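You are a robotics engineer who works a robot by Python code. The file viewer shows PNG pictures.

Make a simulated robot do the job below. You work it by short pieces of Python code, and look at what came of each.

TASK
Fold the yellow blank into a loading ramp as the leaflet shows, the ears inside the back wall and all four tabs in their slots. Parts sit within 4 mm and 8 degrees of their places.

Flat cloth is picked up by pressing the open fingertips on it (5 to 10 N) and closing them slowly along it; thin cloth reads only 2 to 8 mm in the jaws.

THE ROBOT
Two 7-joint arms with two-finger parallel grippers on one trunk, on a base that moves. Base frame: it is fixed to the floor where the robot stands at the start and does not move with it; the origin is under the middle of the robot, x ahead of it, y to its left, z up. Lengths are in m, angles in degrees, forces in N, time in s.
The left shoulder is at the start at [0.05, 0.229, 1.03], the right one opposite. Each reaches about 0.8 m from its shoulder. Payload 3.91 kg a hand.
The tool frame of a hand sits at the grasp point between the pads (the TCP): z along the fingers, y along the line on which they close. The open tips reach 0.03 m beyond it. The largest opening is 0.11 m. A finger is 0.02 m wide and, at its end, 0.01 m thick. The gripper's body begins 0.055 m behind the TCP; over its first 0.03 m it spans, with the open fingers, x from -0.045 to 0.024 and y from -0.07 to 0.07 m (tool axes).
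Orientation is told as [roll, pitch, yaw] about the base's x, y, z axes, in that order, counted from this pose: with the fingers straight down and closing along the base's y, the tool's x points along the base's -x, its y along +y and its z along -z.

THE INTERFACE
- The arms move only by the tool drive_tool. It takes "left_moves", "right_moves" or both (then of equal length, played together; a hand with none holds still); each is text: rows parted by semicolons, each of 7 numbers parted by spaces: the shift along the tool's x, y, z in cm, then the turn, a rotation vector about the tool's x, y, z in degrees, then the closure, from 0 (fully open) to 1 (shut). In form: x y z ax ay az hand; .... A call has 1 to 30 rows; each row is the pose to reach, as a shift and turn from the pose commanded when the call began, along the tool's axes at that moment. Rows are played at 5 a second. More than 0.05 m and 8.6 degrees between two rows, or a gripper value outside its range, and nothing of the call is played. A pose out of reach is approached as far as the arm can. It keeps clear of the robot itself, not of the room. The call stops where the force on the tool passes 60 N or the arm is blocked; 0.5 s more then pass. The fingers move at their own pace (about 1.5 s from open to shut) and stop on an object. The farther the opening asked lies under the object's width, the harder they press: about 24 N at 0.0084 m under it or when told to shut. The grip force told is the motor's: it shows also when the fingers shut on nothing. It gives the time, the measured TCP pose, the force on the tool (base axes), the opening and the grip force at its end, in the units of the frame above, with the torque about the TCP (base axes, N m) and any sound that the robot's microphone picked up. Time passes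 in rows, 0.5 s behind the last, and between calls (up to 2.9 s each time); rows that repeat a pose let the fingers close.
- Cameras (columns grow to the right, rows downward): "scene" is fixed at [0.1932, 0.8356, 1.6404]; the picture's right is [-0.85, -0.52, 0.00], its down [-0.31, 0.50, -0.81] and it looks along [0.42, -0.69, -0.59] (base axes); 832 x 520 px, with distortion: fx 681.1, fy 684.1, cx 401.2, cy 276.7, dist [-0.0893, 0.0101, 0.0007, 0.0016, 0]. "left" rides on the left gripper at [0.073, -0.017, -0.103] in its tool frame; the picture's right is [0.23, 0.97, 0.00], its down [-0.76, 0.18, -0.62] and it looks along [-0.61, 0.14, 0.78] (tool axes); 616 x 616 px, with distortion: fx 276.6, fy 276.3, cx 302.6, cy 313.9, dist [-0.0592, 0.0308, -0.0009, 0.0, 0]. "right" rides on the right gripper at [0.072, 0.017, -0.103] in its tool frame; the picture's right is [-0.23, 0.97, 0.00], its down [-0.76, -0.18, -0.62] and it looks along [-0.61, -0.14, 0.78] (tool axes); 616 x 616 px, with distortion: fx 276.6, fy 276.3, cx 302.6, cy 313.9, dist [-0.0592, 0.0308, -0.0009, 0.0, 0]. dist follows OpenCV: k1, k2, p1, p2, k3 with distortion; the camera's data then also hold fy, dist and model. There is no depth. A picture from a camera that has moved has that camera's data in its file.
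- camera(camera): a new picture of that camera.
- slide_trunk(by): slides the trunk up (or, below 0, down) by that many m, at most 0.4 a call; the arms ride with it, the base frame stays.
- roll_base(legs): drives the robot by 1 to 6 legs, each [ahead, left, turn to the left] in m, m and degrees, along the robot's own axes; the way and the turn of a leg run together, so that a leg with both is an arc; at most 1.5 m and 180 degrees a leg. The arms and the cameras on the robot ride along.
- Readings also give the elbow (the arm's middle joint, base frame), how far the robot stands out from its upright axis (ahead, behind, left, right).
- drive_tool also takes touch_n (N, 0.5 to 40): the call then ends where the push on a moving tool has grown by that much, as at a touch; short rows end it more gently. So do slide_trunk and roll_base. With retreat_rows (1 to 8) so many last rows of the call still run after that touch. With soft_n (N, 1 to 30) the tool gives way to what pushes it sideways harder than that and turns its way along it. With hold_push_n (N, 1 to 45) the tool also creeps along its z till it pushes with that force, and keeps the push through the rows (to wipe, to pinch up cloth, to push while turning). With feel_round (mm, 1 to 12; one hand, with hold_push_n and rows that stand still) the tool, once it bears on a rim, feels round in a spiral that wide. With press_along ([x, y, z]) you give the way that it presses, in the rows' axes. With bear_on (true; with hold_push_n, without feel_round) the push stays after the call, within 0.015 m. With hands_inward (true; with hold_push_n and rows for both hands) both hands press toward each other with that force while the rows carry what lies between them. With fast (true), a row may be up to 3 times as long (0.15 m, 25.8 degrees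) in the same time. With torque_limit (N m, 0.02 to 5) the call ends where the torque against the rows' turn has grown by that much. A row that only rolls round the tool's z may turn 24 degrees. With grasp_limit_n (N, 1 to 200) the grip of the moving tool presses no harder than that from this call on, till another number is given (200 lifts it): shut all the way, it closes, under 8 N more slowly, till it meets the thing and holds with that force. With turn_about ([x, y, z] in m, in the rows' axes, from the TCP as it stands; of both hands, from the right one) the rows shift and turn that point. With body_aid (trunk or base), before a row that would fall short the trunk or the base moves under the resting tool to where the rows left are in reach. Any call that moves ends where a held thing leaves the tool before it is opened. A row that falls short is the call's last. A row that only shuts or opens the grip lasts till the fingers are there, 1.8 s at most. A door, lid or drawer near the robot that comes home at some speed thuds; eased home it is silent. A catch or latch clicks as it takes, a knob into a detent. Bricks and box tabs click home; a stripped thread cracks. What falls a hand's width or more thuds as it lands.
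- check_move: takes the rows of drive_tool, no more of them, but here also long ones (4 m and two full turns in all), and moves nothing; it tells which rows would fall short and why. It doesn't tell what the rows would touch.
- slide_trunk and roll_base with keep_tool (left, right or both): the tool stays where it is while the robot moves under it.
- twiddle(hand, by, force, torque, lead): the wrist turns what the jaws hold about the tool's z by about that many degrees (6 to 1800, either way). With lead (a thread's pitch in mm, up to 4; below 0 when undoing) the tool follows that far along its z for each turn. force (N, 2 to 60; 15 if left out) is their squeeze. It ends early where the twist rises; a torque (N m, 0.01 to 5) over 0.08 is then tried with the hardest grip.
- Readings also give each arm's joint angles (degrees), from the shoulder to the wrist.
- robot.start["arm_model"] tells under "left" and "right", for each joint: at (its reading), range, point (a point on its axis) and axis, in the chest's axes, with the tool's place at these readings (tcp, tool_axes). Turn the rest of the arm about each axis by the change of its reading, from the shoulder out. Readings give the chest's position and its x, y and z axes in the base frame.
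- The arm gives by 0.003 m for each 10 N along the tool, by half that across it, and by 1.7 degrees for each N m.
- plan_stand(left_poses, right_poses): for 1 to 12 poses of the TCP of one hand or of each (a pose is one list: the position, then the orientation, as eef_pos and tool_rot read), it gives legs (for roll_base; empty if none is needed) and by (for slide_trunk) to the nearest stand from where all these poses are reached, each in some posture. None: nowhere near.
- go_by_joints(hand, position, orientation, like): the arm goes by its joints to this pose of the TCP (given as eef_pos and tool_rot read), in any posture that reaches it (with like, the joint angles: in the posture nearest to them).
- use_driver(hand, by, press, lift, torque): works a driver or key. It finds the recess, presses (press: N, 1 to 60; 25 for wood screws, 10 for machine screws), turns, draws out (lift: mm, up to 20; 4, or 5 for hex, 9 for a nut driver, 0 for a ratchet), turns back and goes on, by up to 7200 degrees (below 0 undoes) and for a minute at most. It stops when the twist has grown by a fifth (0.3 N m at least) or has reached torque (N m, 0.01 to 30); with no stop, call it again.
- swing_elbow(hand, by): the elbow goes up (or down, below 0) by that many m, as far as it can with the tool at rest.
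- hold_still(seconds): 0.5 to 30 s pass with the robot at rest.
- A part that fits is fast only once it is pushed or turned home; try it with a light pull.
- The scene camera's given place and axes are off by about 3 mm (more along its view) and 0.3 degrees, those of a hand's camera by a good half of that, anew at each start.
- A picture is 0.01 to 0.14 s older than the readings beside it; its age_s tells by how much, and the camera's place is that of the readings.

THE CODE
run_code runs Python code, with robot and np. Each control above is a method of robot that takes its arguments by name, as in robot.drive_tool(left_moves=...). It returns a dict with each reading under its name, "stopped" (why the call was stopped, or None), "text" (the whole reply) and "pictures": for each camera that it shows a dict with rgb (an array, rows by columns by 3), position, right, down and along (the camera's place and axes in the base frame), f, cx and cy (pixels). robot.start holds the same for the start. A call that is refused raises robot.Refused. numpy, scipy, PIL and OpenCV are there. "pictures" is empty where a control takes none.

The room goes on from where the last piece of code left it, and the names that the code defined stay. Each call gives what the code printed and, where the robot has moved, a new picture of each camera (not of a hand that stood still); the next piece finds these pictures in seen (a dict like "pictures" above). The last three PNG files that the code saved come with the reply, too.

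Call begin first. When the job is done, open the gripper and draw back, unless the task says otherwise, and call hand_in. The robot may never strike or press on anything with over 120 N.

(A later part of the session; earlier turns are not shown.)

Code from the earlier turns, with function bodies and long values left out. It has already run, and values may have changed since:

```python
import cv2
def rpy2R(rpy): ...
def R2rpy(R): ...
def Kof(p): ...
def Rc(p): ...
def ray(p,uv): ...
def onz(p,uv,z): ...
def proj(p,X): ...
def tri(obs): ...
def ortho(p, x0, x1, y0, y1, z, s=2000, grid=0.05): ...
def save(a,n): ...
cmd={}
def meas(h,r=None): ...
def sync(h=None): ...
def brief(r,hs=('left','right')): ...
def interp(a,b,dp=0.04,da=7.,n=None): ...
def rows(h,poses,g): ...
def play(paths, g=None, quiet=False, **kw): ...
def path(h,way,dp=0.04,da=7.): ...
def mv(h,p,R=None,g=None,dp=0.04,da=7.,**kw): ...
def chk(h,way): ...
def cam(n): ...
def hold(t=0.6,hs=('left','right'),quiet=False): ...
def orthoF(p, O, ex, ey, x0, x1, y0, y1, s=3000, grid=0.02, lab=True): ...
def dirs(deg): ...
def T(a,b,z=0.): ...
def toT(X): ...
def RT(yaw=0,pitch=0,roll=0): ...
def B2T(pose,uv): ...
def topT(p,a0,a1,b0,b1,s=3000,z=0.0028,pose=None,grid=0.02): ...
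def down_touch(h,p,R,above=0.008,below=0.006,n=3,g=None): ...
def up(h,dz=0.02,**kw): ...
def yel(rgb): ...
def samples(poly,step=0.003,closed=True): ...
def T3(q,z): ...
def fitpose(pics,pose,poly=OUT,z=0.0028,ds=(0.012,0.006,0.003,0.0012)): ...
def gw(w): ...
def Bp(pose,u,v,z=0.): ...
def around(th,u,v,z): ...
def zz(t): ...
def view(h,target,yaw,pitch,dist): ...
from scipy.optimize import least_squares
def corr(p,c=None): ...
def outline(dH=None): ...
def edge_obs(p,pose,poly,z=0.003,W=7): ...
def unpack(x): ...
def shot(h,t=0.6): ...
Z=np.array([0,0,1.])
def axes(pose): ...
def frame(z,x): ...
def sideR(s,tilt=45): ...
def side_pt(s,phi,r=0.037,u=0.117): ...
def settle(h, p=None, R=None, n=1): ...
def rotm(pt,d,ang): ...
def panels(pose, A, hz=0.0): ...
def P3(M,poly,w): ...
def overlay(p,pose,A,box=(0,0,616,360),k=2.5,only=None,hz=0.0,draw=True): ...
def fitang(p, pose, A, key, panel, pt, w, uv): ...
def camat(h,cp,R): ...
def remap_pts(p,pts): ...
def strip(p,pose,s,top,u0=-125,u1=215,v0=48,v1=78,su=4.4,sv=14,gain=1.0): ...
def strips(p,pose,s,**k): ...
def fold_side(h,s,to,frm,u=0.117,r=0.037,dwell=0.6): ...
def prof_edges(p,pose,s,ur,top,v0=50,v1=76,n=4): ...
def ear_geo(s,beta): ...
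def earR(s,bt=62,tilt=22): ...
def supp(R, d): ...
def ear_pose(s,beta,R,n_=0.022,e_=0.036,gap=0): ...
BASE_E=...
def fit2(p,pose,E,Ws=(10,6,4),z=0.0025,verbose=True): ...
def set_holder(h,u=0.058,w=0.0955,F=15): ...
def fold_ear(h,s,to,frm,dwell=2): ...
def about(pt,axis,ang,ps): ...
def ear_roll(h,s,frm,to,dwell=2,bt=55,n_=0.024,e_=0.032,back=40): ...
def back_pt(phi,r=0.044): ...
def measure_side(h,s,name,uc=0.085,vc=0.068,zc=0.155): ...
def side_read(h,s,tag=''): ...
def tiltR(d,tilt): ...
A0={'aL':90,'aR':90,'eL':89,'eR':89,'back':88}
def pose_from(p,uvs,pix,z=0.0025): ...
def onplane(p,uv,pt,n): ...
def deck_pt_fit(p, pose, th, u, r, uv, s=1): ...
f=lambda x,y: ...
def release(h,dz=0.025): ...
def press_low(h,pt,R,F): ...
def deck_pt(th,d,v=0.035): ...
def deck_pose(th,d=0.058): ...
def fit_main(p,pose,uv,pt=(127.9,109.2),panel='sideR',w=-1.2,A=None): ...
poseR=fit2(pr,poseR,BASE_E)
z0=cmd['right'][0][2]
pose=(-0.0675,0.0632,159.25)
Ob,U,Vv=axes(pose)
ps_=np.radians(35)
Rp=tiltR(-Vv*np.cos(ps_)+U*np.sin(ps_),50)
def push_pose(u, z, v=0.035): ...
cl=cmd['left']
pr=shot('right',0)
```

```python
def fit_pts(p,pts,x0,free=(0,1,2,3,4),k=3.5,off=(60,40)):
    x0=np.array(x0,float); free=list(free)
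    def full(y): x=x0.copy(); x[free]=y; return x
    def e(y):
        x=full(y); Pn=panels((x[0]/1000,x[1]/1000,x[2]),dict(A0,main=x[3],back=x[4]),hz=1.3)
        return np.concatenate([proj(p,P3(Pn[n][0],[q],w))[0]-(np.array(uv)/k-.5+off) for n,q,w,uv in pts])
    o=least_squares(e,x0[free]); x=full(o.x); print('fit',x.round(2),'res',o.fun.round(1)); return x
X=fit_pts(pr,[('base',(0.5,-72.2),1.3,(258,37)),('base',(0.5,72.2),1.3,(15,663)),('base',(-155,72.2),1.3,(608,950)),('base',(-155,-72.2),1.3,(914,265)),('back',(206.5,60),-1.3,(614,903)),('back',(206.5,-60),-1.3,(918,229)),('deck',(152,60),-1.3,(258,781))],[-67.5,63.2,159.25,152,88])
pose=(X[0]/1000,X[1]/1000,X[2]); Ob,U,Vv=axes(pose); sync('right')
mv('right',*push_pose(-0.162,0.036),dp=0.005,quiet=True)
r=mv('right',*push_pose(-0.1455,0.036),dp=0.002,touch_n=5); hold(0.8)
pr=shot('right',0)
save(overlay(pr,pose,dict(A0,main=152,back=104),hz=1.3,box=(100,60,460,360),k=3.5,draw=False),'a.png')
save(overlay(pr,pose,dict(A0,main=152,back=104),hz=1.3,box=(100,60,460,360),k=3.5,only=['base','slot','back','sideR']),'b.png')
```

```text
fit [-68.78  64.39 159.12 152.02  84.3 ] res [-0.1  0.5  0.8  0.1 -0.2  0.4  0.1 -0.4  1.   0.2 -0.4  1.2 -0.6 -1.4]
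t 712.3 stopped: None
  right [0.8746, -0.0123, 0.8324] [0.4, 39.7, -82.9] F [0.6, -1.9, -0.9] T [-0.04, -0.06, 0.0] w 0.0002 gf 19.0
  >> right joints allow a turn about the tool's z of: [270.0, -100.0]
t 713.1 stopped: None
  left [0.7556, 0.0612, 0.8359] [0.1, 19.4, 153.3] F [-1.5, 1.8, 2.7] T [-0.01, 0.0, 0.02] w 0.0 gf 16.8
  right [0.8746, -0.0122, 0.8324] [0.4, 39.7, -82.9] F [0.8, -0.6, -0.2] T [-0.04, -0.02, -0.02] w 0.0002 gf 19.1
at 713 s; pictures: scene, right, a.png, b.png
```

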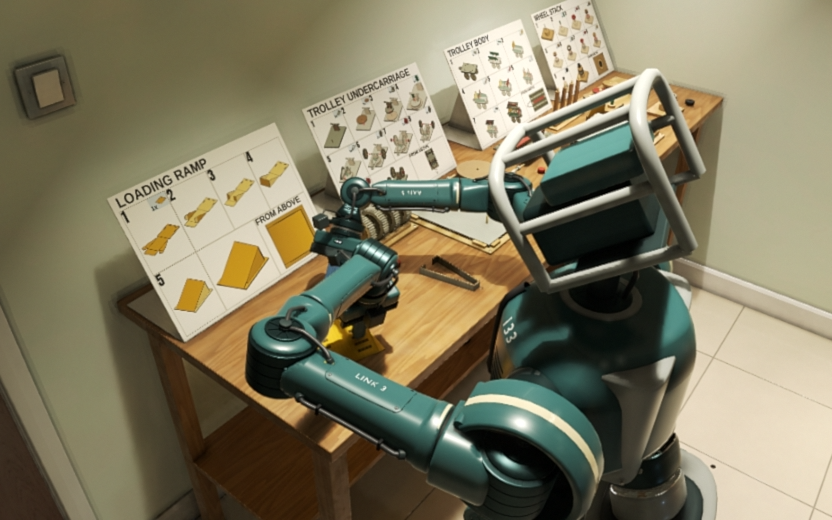

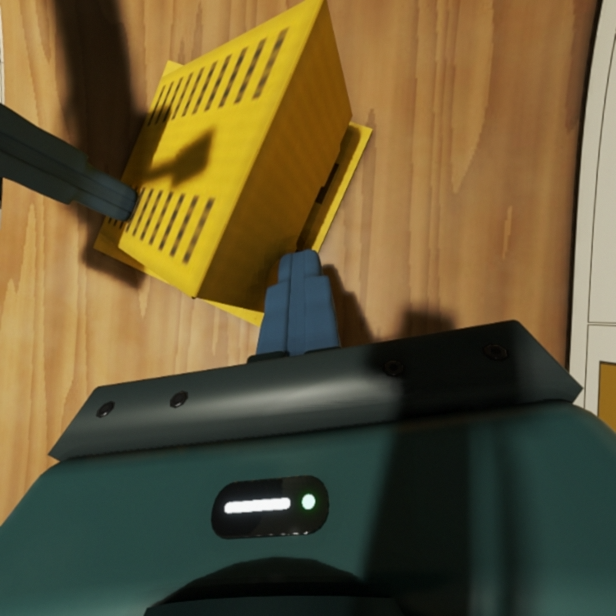

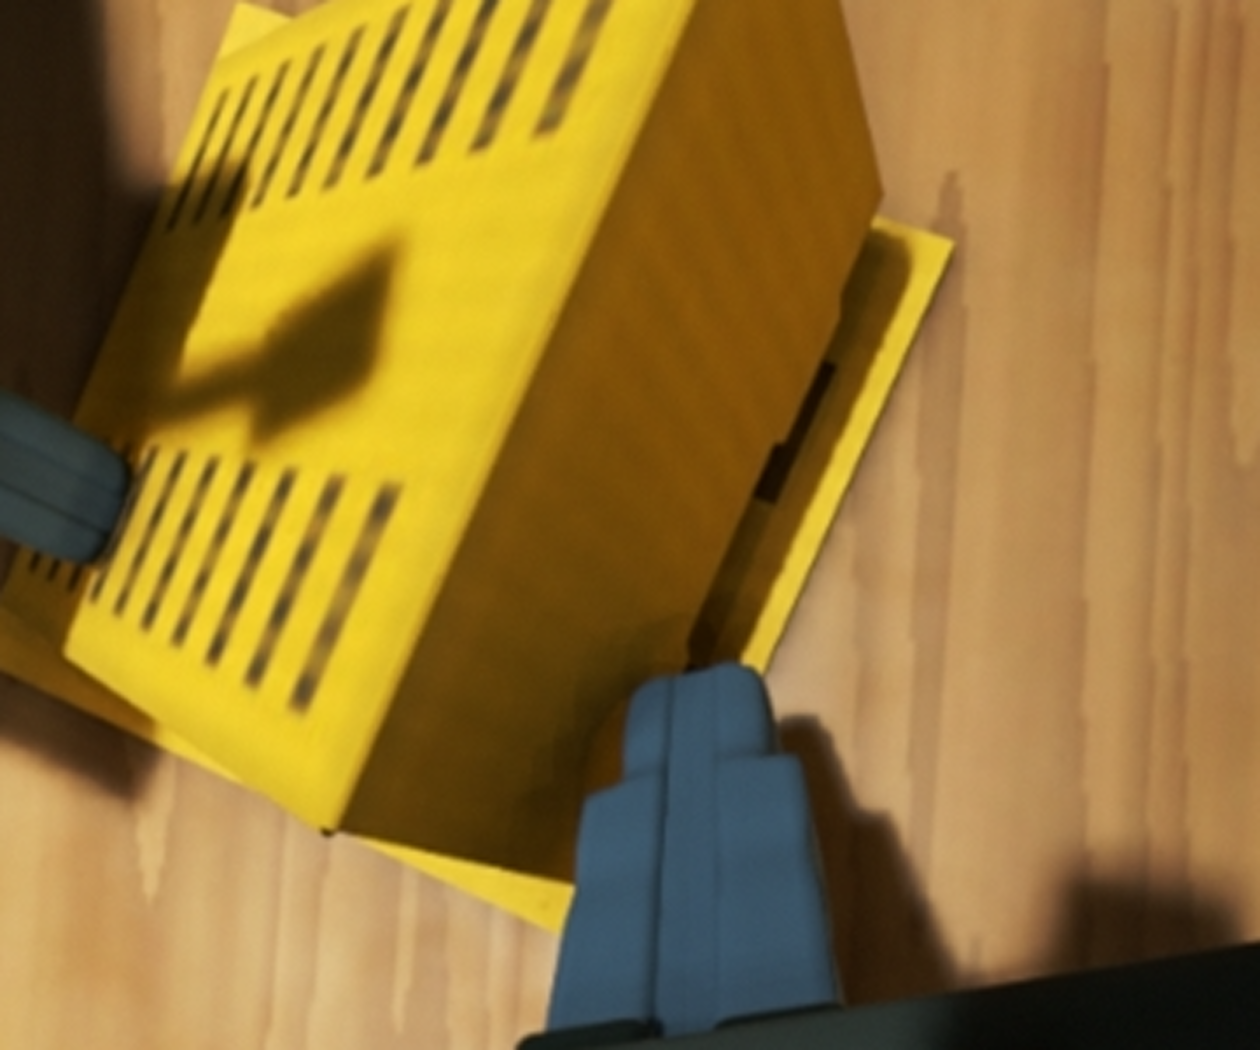

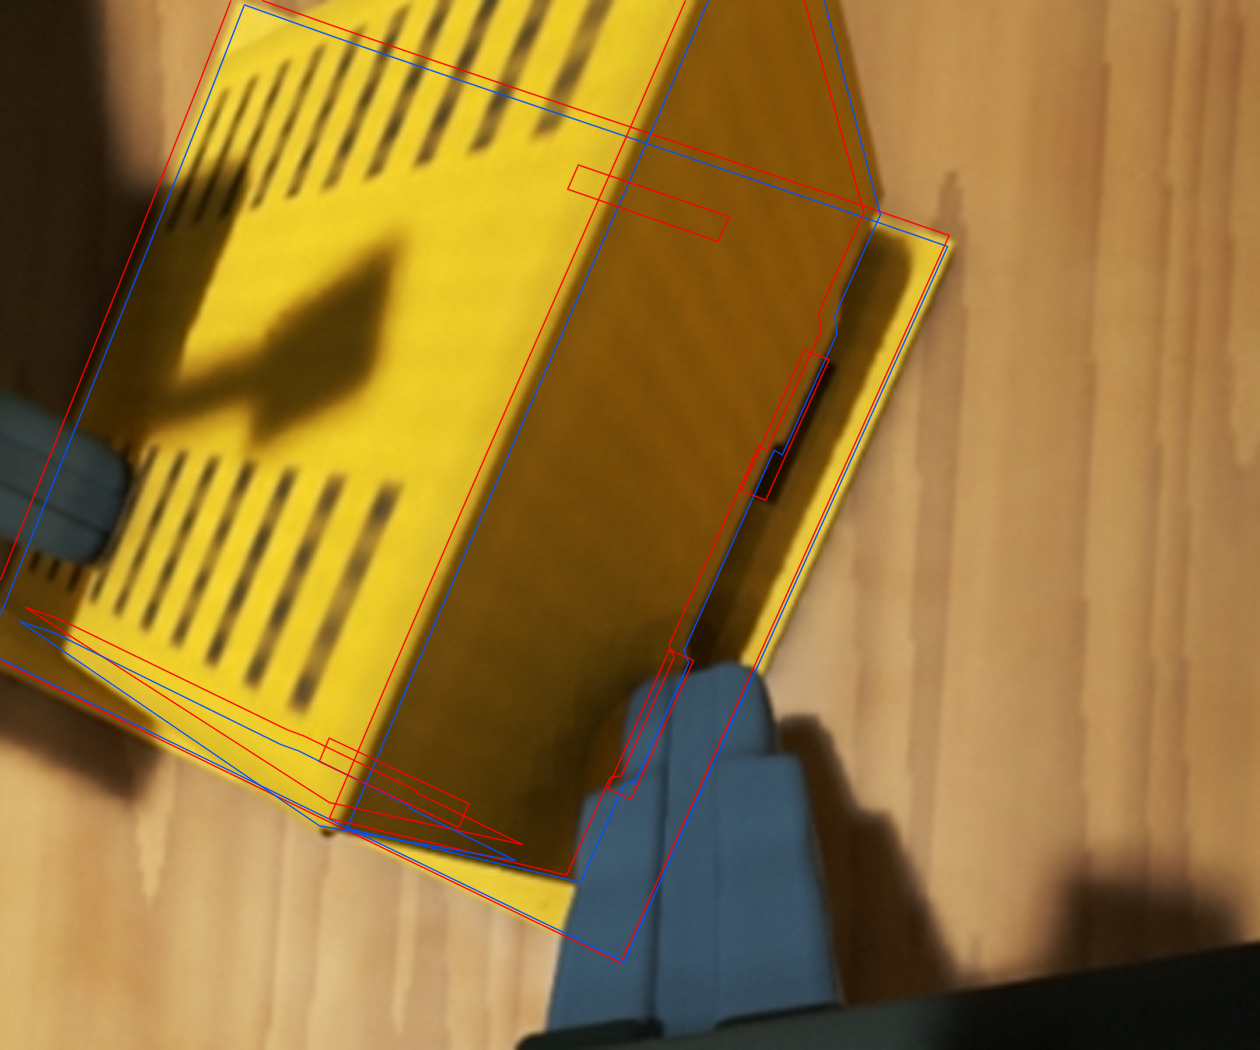

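```python
def both(dzl,u,z,n=8,**kw):
    cl=cmd['left']
    return play({'left':interp(cl,(cl[0]-Z*dzl,cl[1]),n=n),'right':interp(cmd['right'],push_pose(u,z),n=n)},quiet=True,**kw)
def look(main,back):
    global pr
    hold(0.8); pr=shot('right',0)
    save(overlay(pr,pose,{},box=(100,60,460,360),k=3.5,draw=False),'a.png')
    save(overlay(pr,pose,dict(A0,main=main,back=back),hz=1.3,box=(100,60,460,360),k=3.5,only=['base','slot','back','sideR']),'b.png')
r=both(0.004,-0.1455,0.026,touch_n=5); print(r['stopped'])
look(155.5,105)
```

```text
None
t 715.8 stopped: None
  left [0.7552, 0.0604, 0.8316] [0.3, 19.7, 153.4] F [-0.7, -0.6, 3.7] T [-0.04, -0.04, -0.02] w 0.0 gf 16.8
  right [0.8732, -0.0115, 0.8219] [0.4, 39.7, -82.9] F [0.5, -0.1, -0.4] T [-0.04, 0.01, -0.03] w 0.0002 gf 18.8
at 716 s; pictures: scene, right, left, a.png, b.png
```

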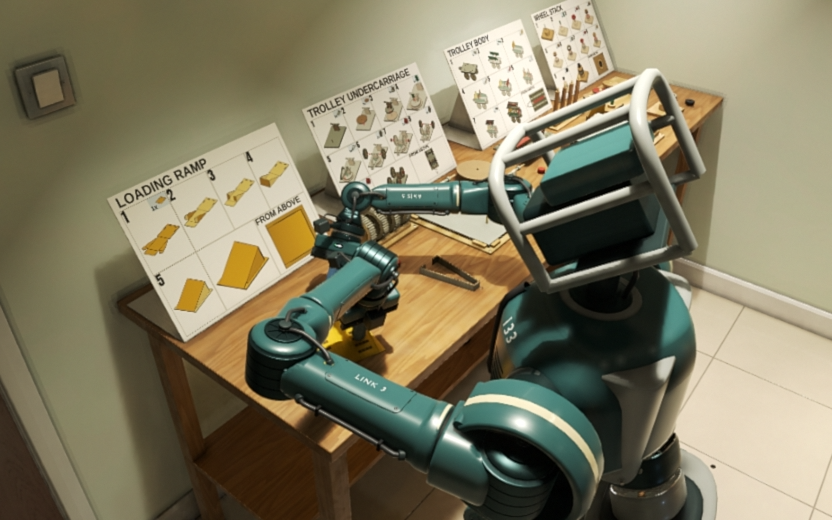

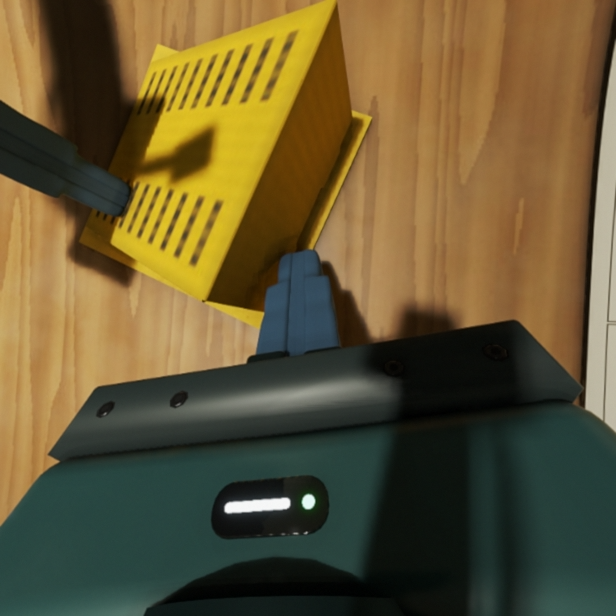

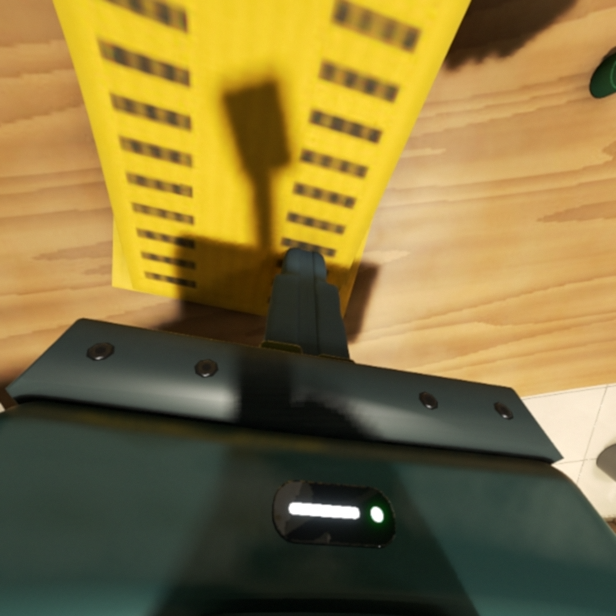

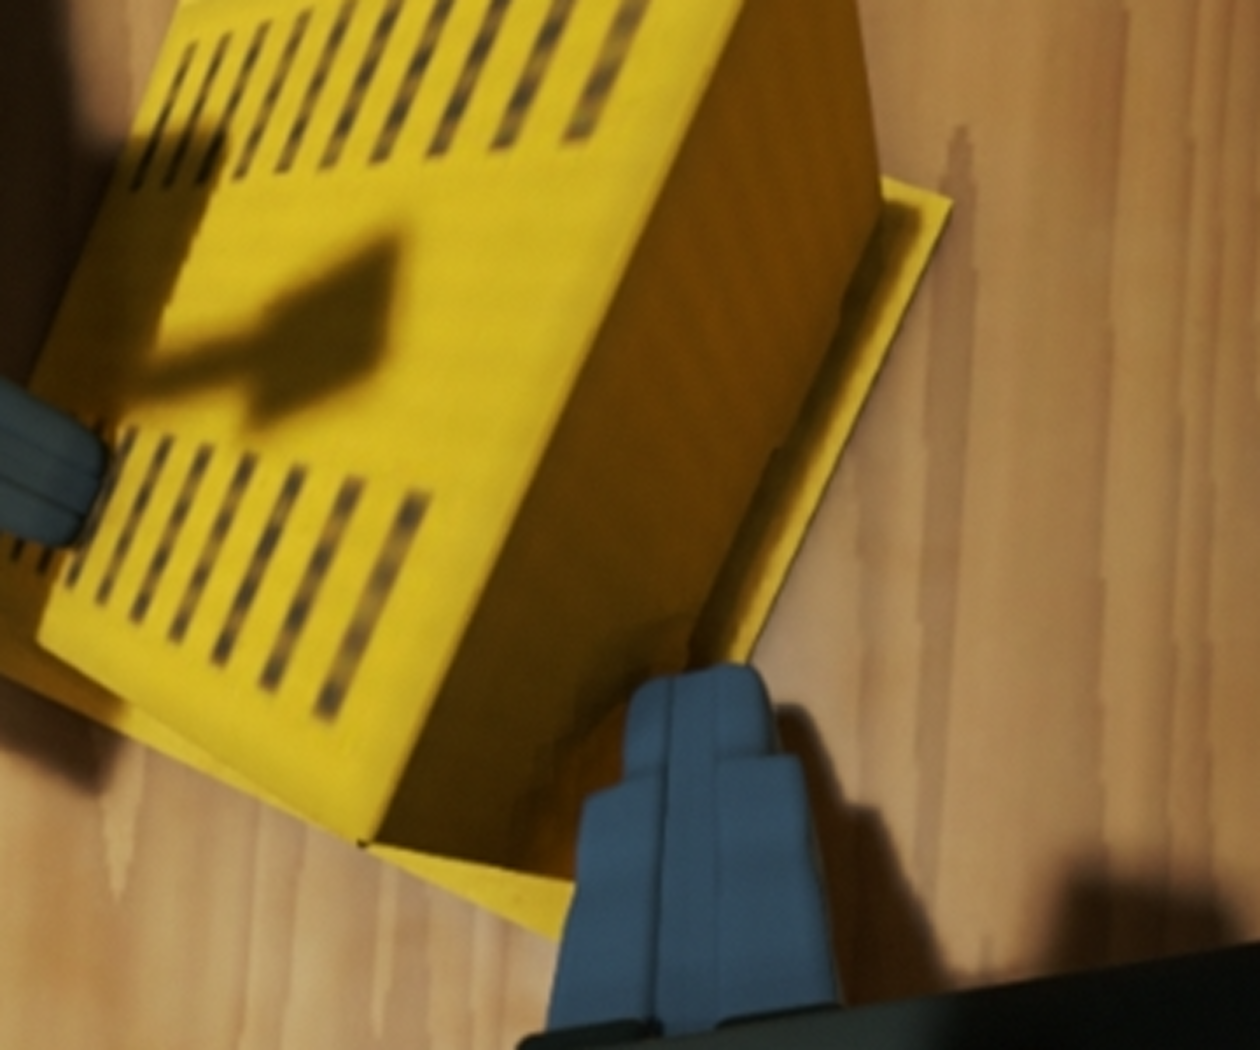

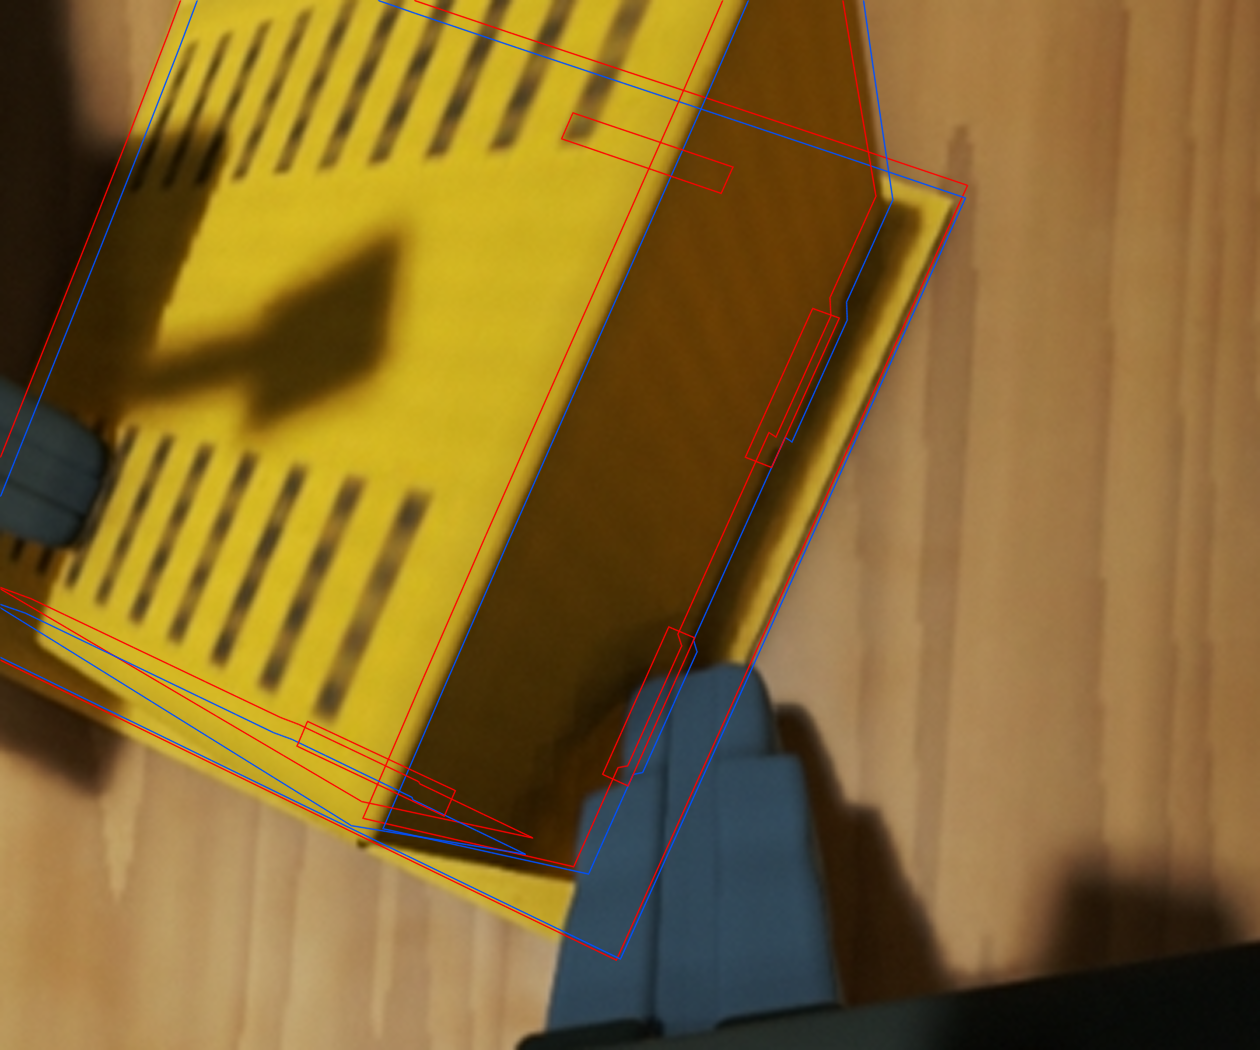

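```python
def zoom(p,box,k,gam=0.6):
    x0,y0,x1,y1=box; im=cv2.resize(np.ascontiguousarray(p['rgb'][y0:y1,x0:x1]),None,fx=k,fy=k,interpolation=cv2.INTER_CUBIC)
    return (255*(im/255.)**gam).astype(np.uint8)
c=lambda x,y:((x+.5-100)*3.5,(y+.5-60)*3.5)
X=fit_pts(pr,[('base',(0.5,-72.2),1.3,c(158,45)),('base',(0.5,72.2),1.3,c(79,241)),('base',(-155,-72.2),1.3,(951,201)),('back',(206.5,-60),-1.3,(882,205)),('deck',(152,60),-1.3,(362,846)),('deck',(152,-60),-1.3,c(335,0.5))],[-68.8,64.4,159.1,155,105],off=(100,60))
save(zoom(pr,(280,100,390,260),7,0.5),'a.png')
hold(3)
```

```text
fit [-69.42  61.78 159.29 155.38 106.07] res [-0.3 -1.7  0.9  1.3  3.2 -0.5 -0.3  1.4  0.1 -0.7 -2.1  0.3]
t 718.8 stopped: None
  left [0.7552, 0.0604, 0.8316] [0.3, 19.7, 153.4] F [-0.6, 0.5, 3.8] T [-0.02, -0.01, -0.04] w 0.0 gf 17.3
  right [0.8733, -0.0115, 0.8219] [0.4, 39.7, -82.9] F [0.2, -0.1, -1.3] T [-0.02, -0.04, -0.04] w 0.0002 gf 18.5
at 719 s; pictures: scene, a.png
```

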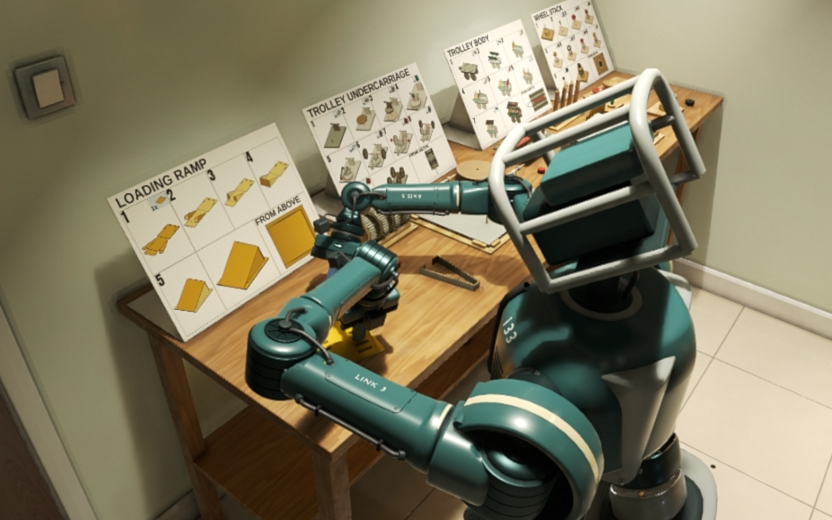

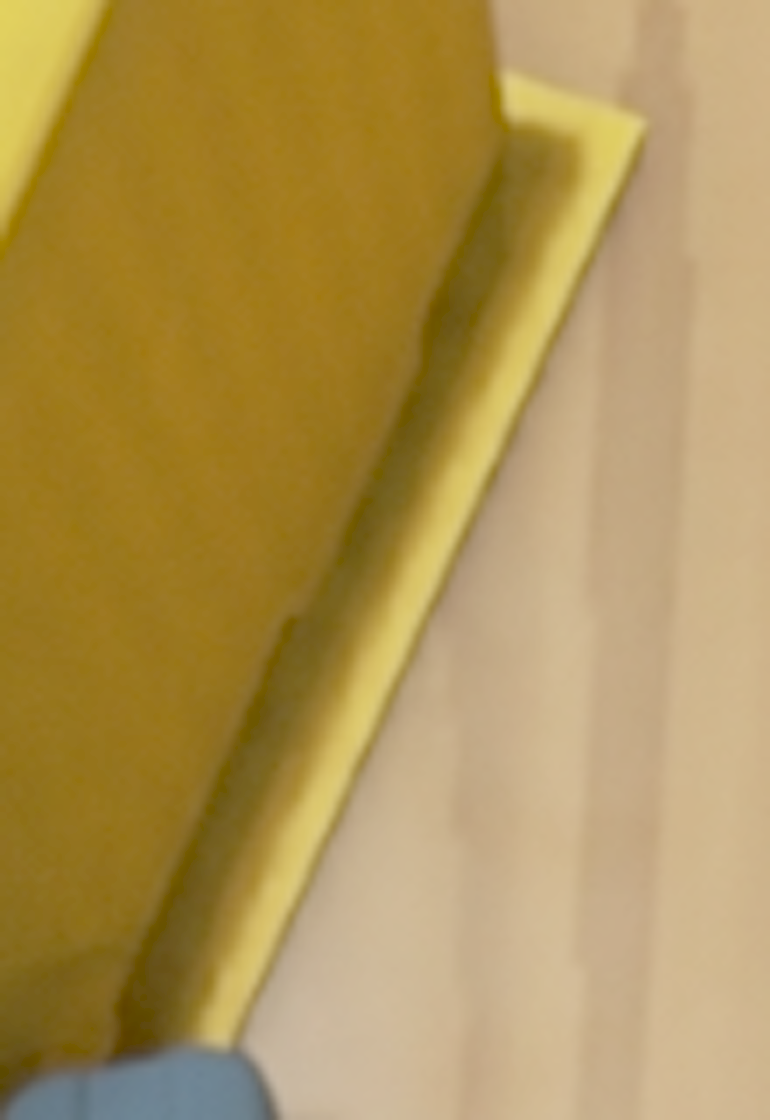

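```python
def step(dzl,du,dzr,n=5,**kw):
    cl=cmd['left']; cr=cmd['right']
    r=play({'left':interp(cl,(cl[0]-Z*dzl,cl[1]),n=n),'right':interp(cr,(cr[0]+U*du-Z*dzr,cr[1]),n=n)},quiet=True,**kw)
    for l in r['text'].split('\n'):
        if 'sound' in l or 'click' in l or 'stopped' in l or 'hear' in l: print('>>',l)
    global pr
    hold(1.2); pr=shot('right',0)
    save(np.hstack([zoom(pr,(280,100,390,260),6,0.5),zoom(pr,(170,200,330,360),6,0.5)]),'a.png')
step(0.0005,0.0018,0.0035)
```

```text
t 721.1 stopped: None
  left [0.7561, 0.0597, 0.8308] [0.1, 19.4, 153.5] F [-0.6, 0.5, 2.2] T [0.01, 0.04, 0.02] w 0.0 gf 17.3
  right [0.8721, -0.012, 0.8196] [0.3, 39.8, -82.8] F [1.6, -1.4, -0.7] T [-0.02, -0.04, -0.04] w 0.0002 gf 18.3
at 721 s; pictures: scene, right, a.png
```

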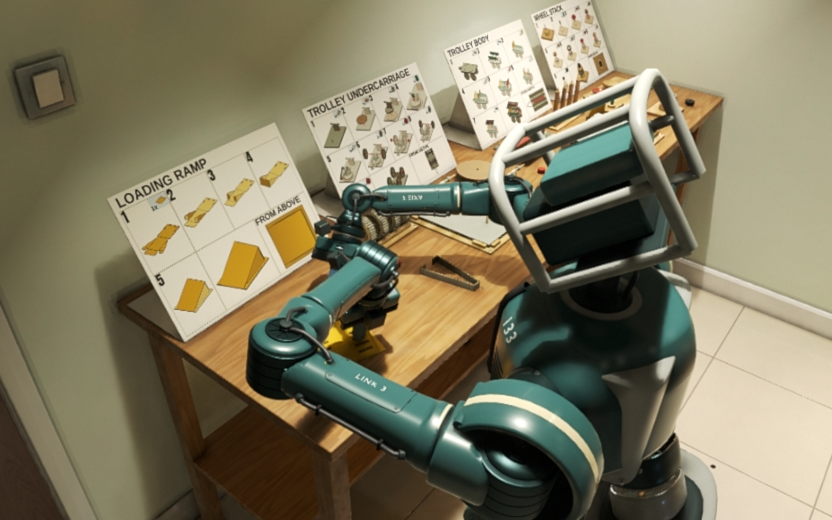

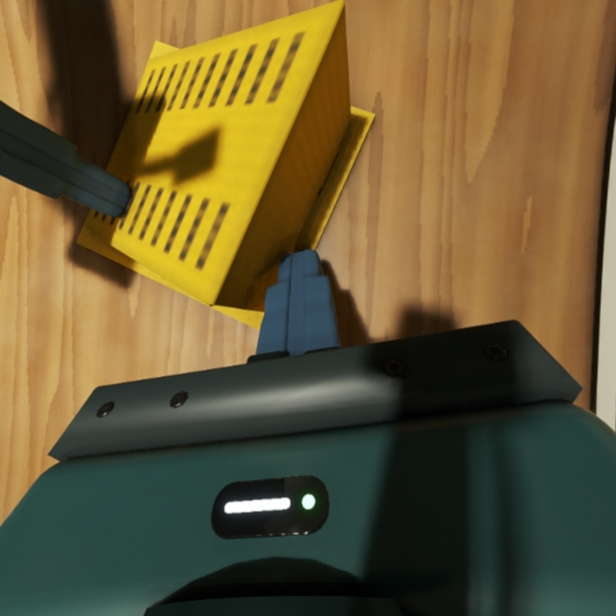

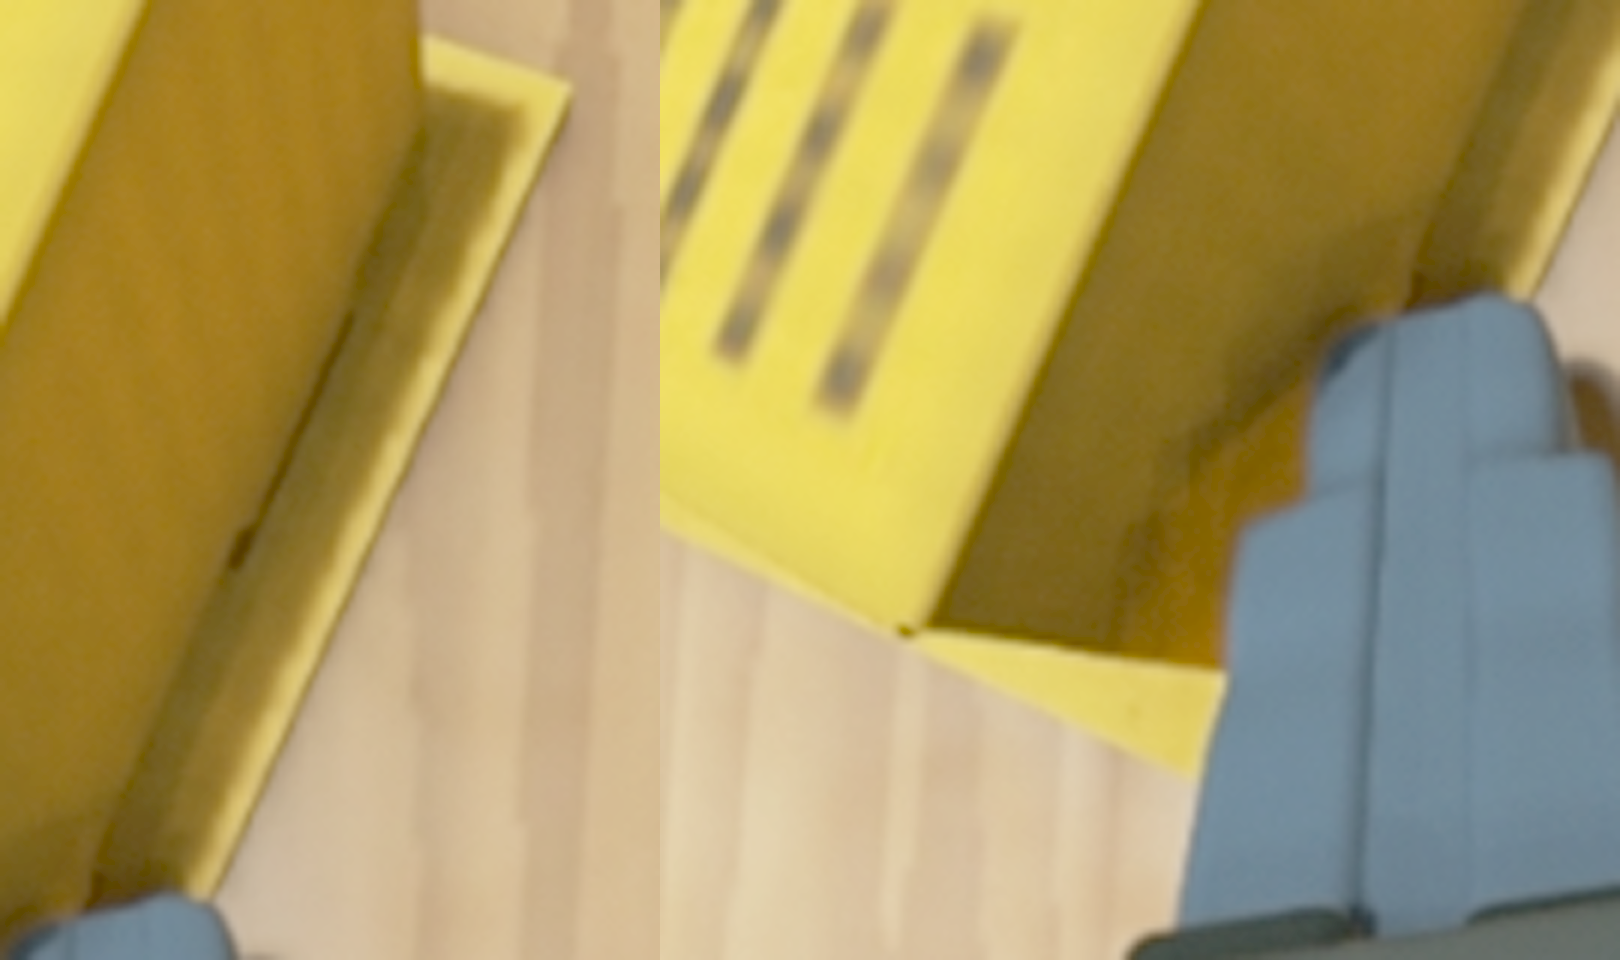

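```python
step(0.0016,0.0002,0.003)
```

```text
t 723.5 stopped: None
  left [0.7569, 0.06, 0.8295] [0.0, 19.5, 153.4] F [-0.7, 0.8, 3.0] T [-0.03, -0.03, 0.0] w 0.0 gf 17.4
  right [0.8721, -0.0105, 0.816] [0.3, 39.8, -82.8] F [1.0, -0.5, -0.3] T [0.0, -0.01, 0.01] w 0.0002 gf 18.9
at 724 s; pictures: scene, a.png
```

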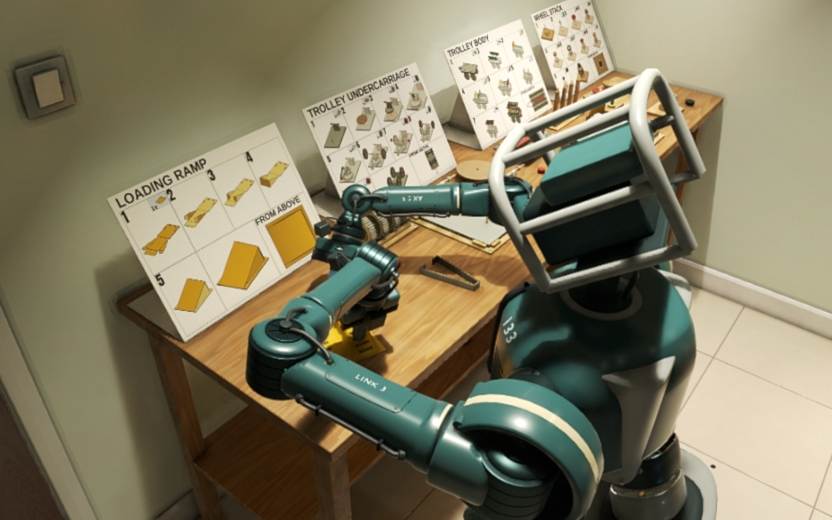

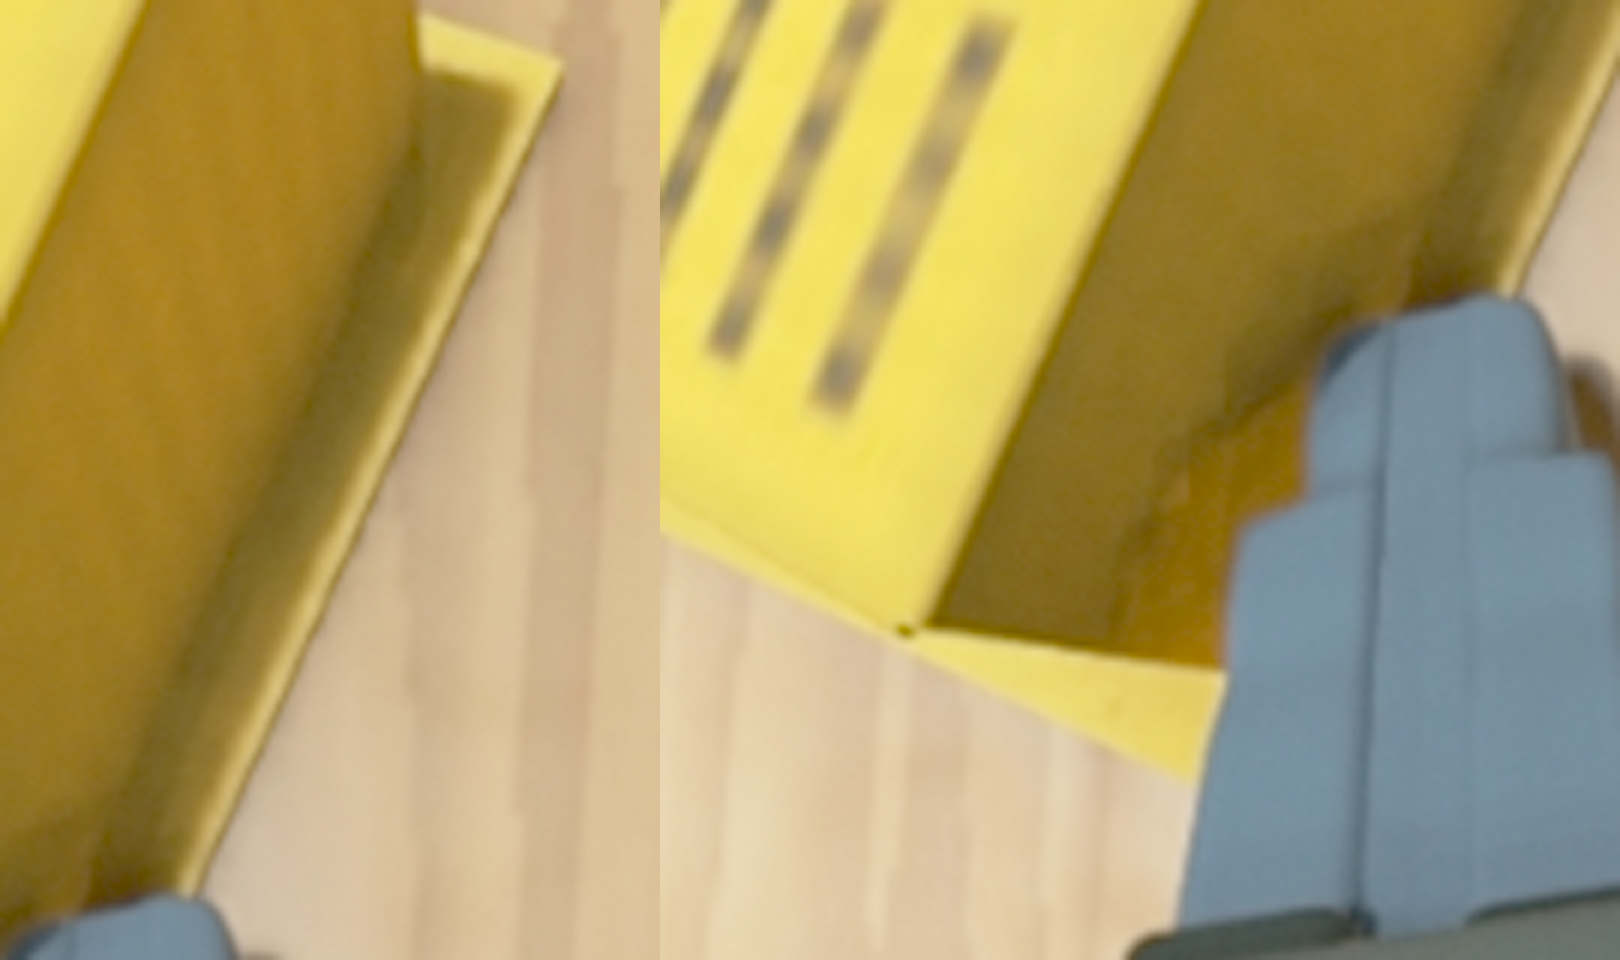

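```python
step(0.0,0.0013,0.0)
```

```text
t 726.0 stopped: None
  left [0.7565, 0.0602, 0.8292] [0.0, 19.5, 153.4] F [-1.0, 0.6, 3.4] T [-0.02, 0.0, 0.0] w 0.0 gf 17.1
  right [0.8701, -0.0109, 0.8159] [0.4, 39.7, -82.9] F [1.5, -1.5, -1.4] T [-0.01, -0.01, -0.02] w 0.0002 gf 19.0
at 726 s; pictures: scene, a.png
```

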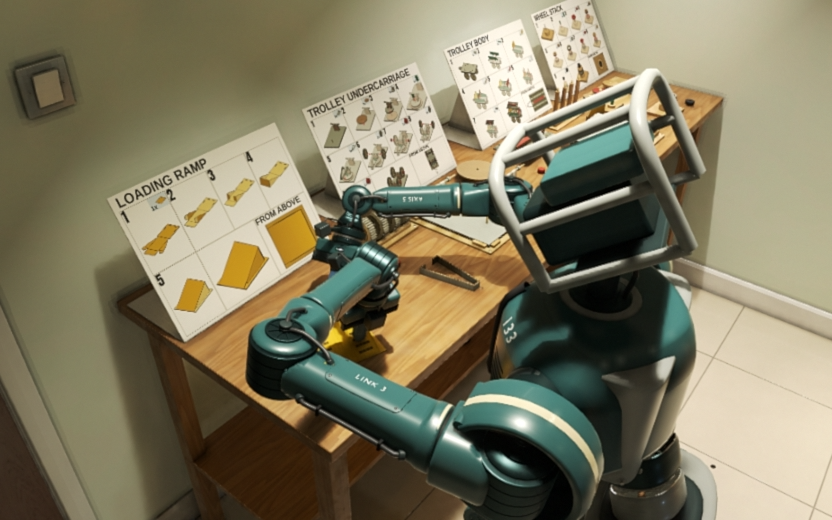

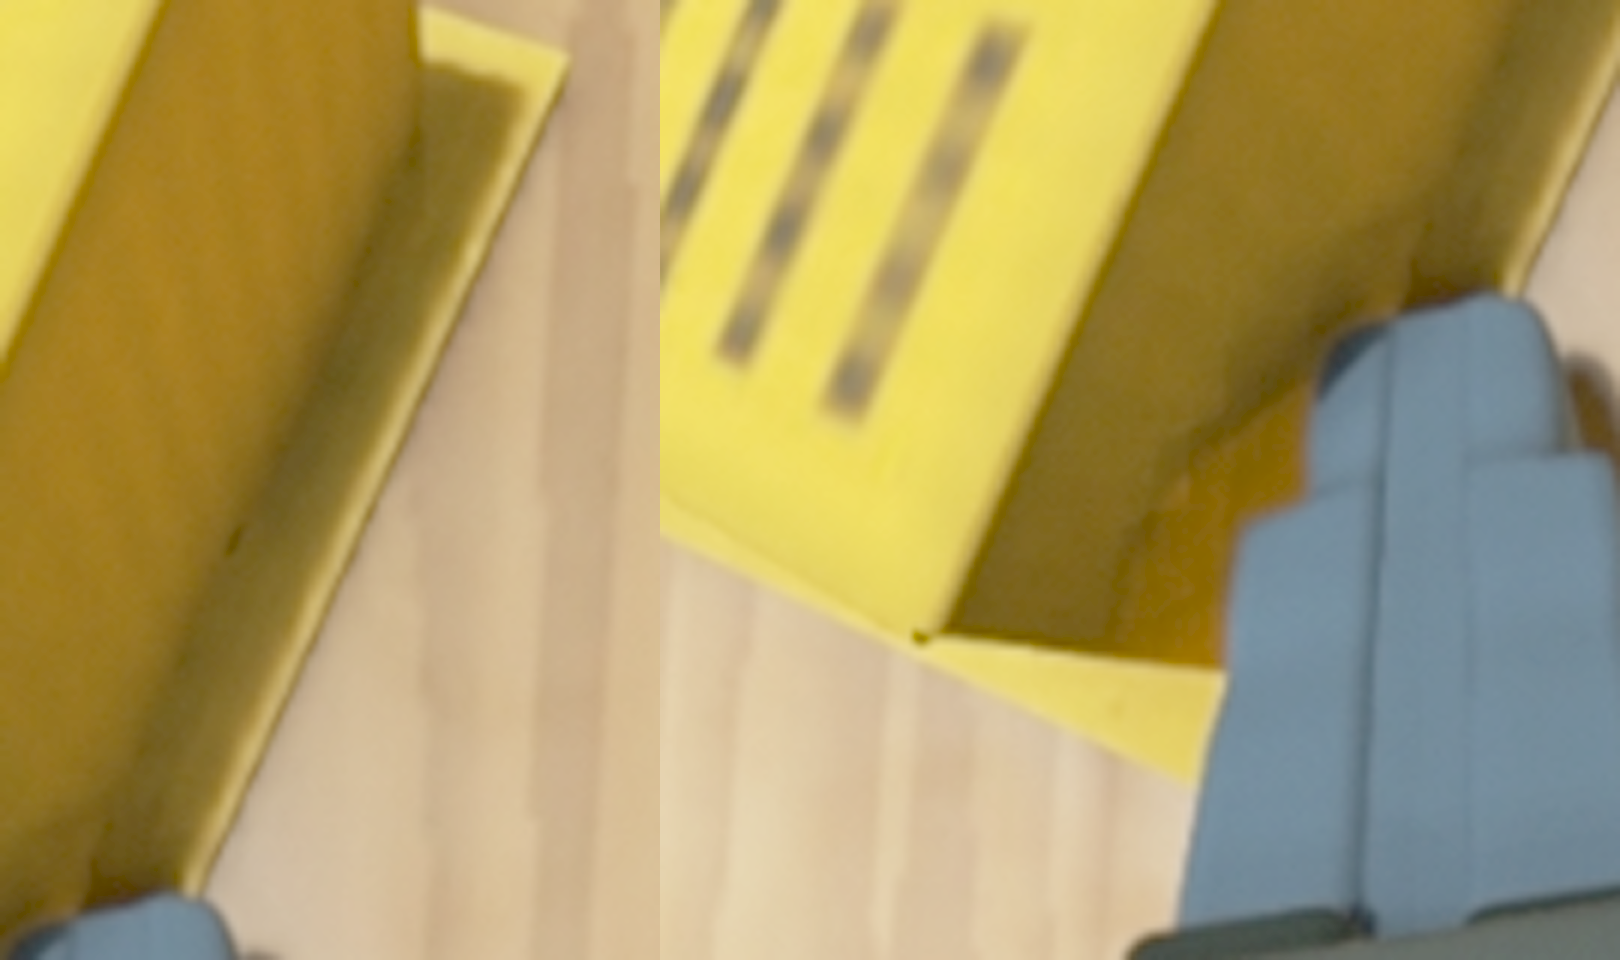

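```python
step(0.0,0.0012,0.0005)
```

```text
t 728.4 stopped: None
  left [0.7557, 0.0601, 0.8304] [0.1, 19.5, 153.3] F [-1.1, 0.1, 2.3] T [0.02, 0.01, -0.02] w 0.0 gf 16.8
  right [0.8699, -0.0112, 0.8149] [0.4, 39.8, -82.9] F [0.9, -0.2, -0.3] T [-0.02, -0.04, -0.04] w 0.0002 gf 18.8
at 728 s; pictures: scene, a.png
```

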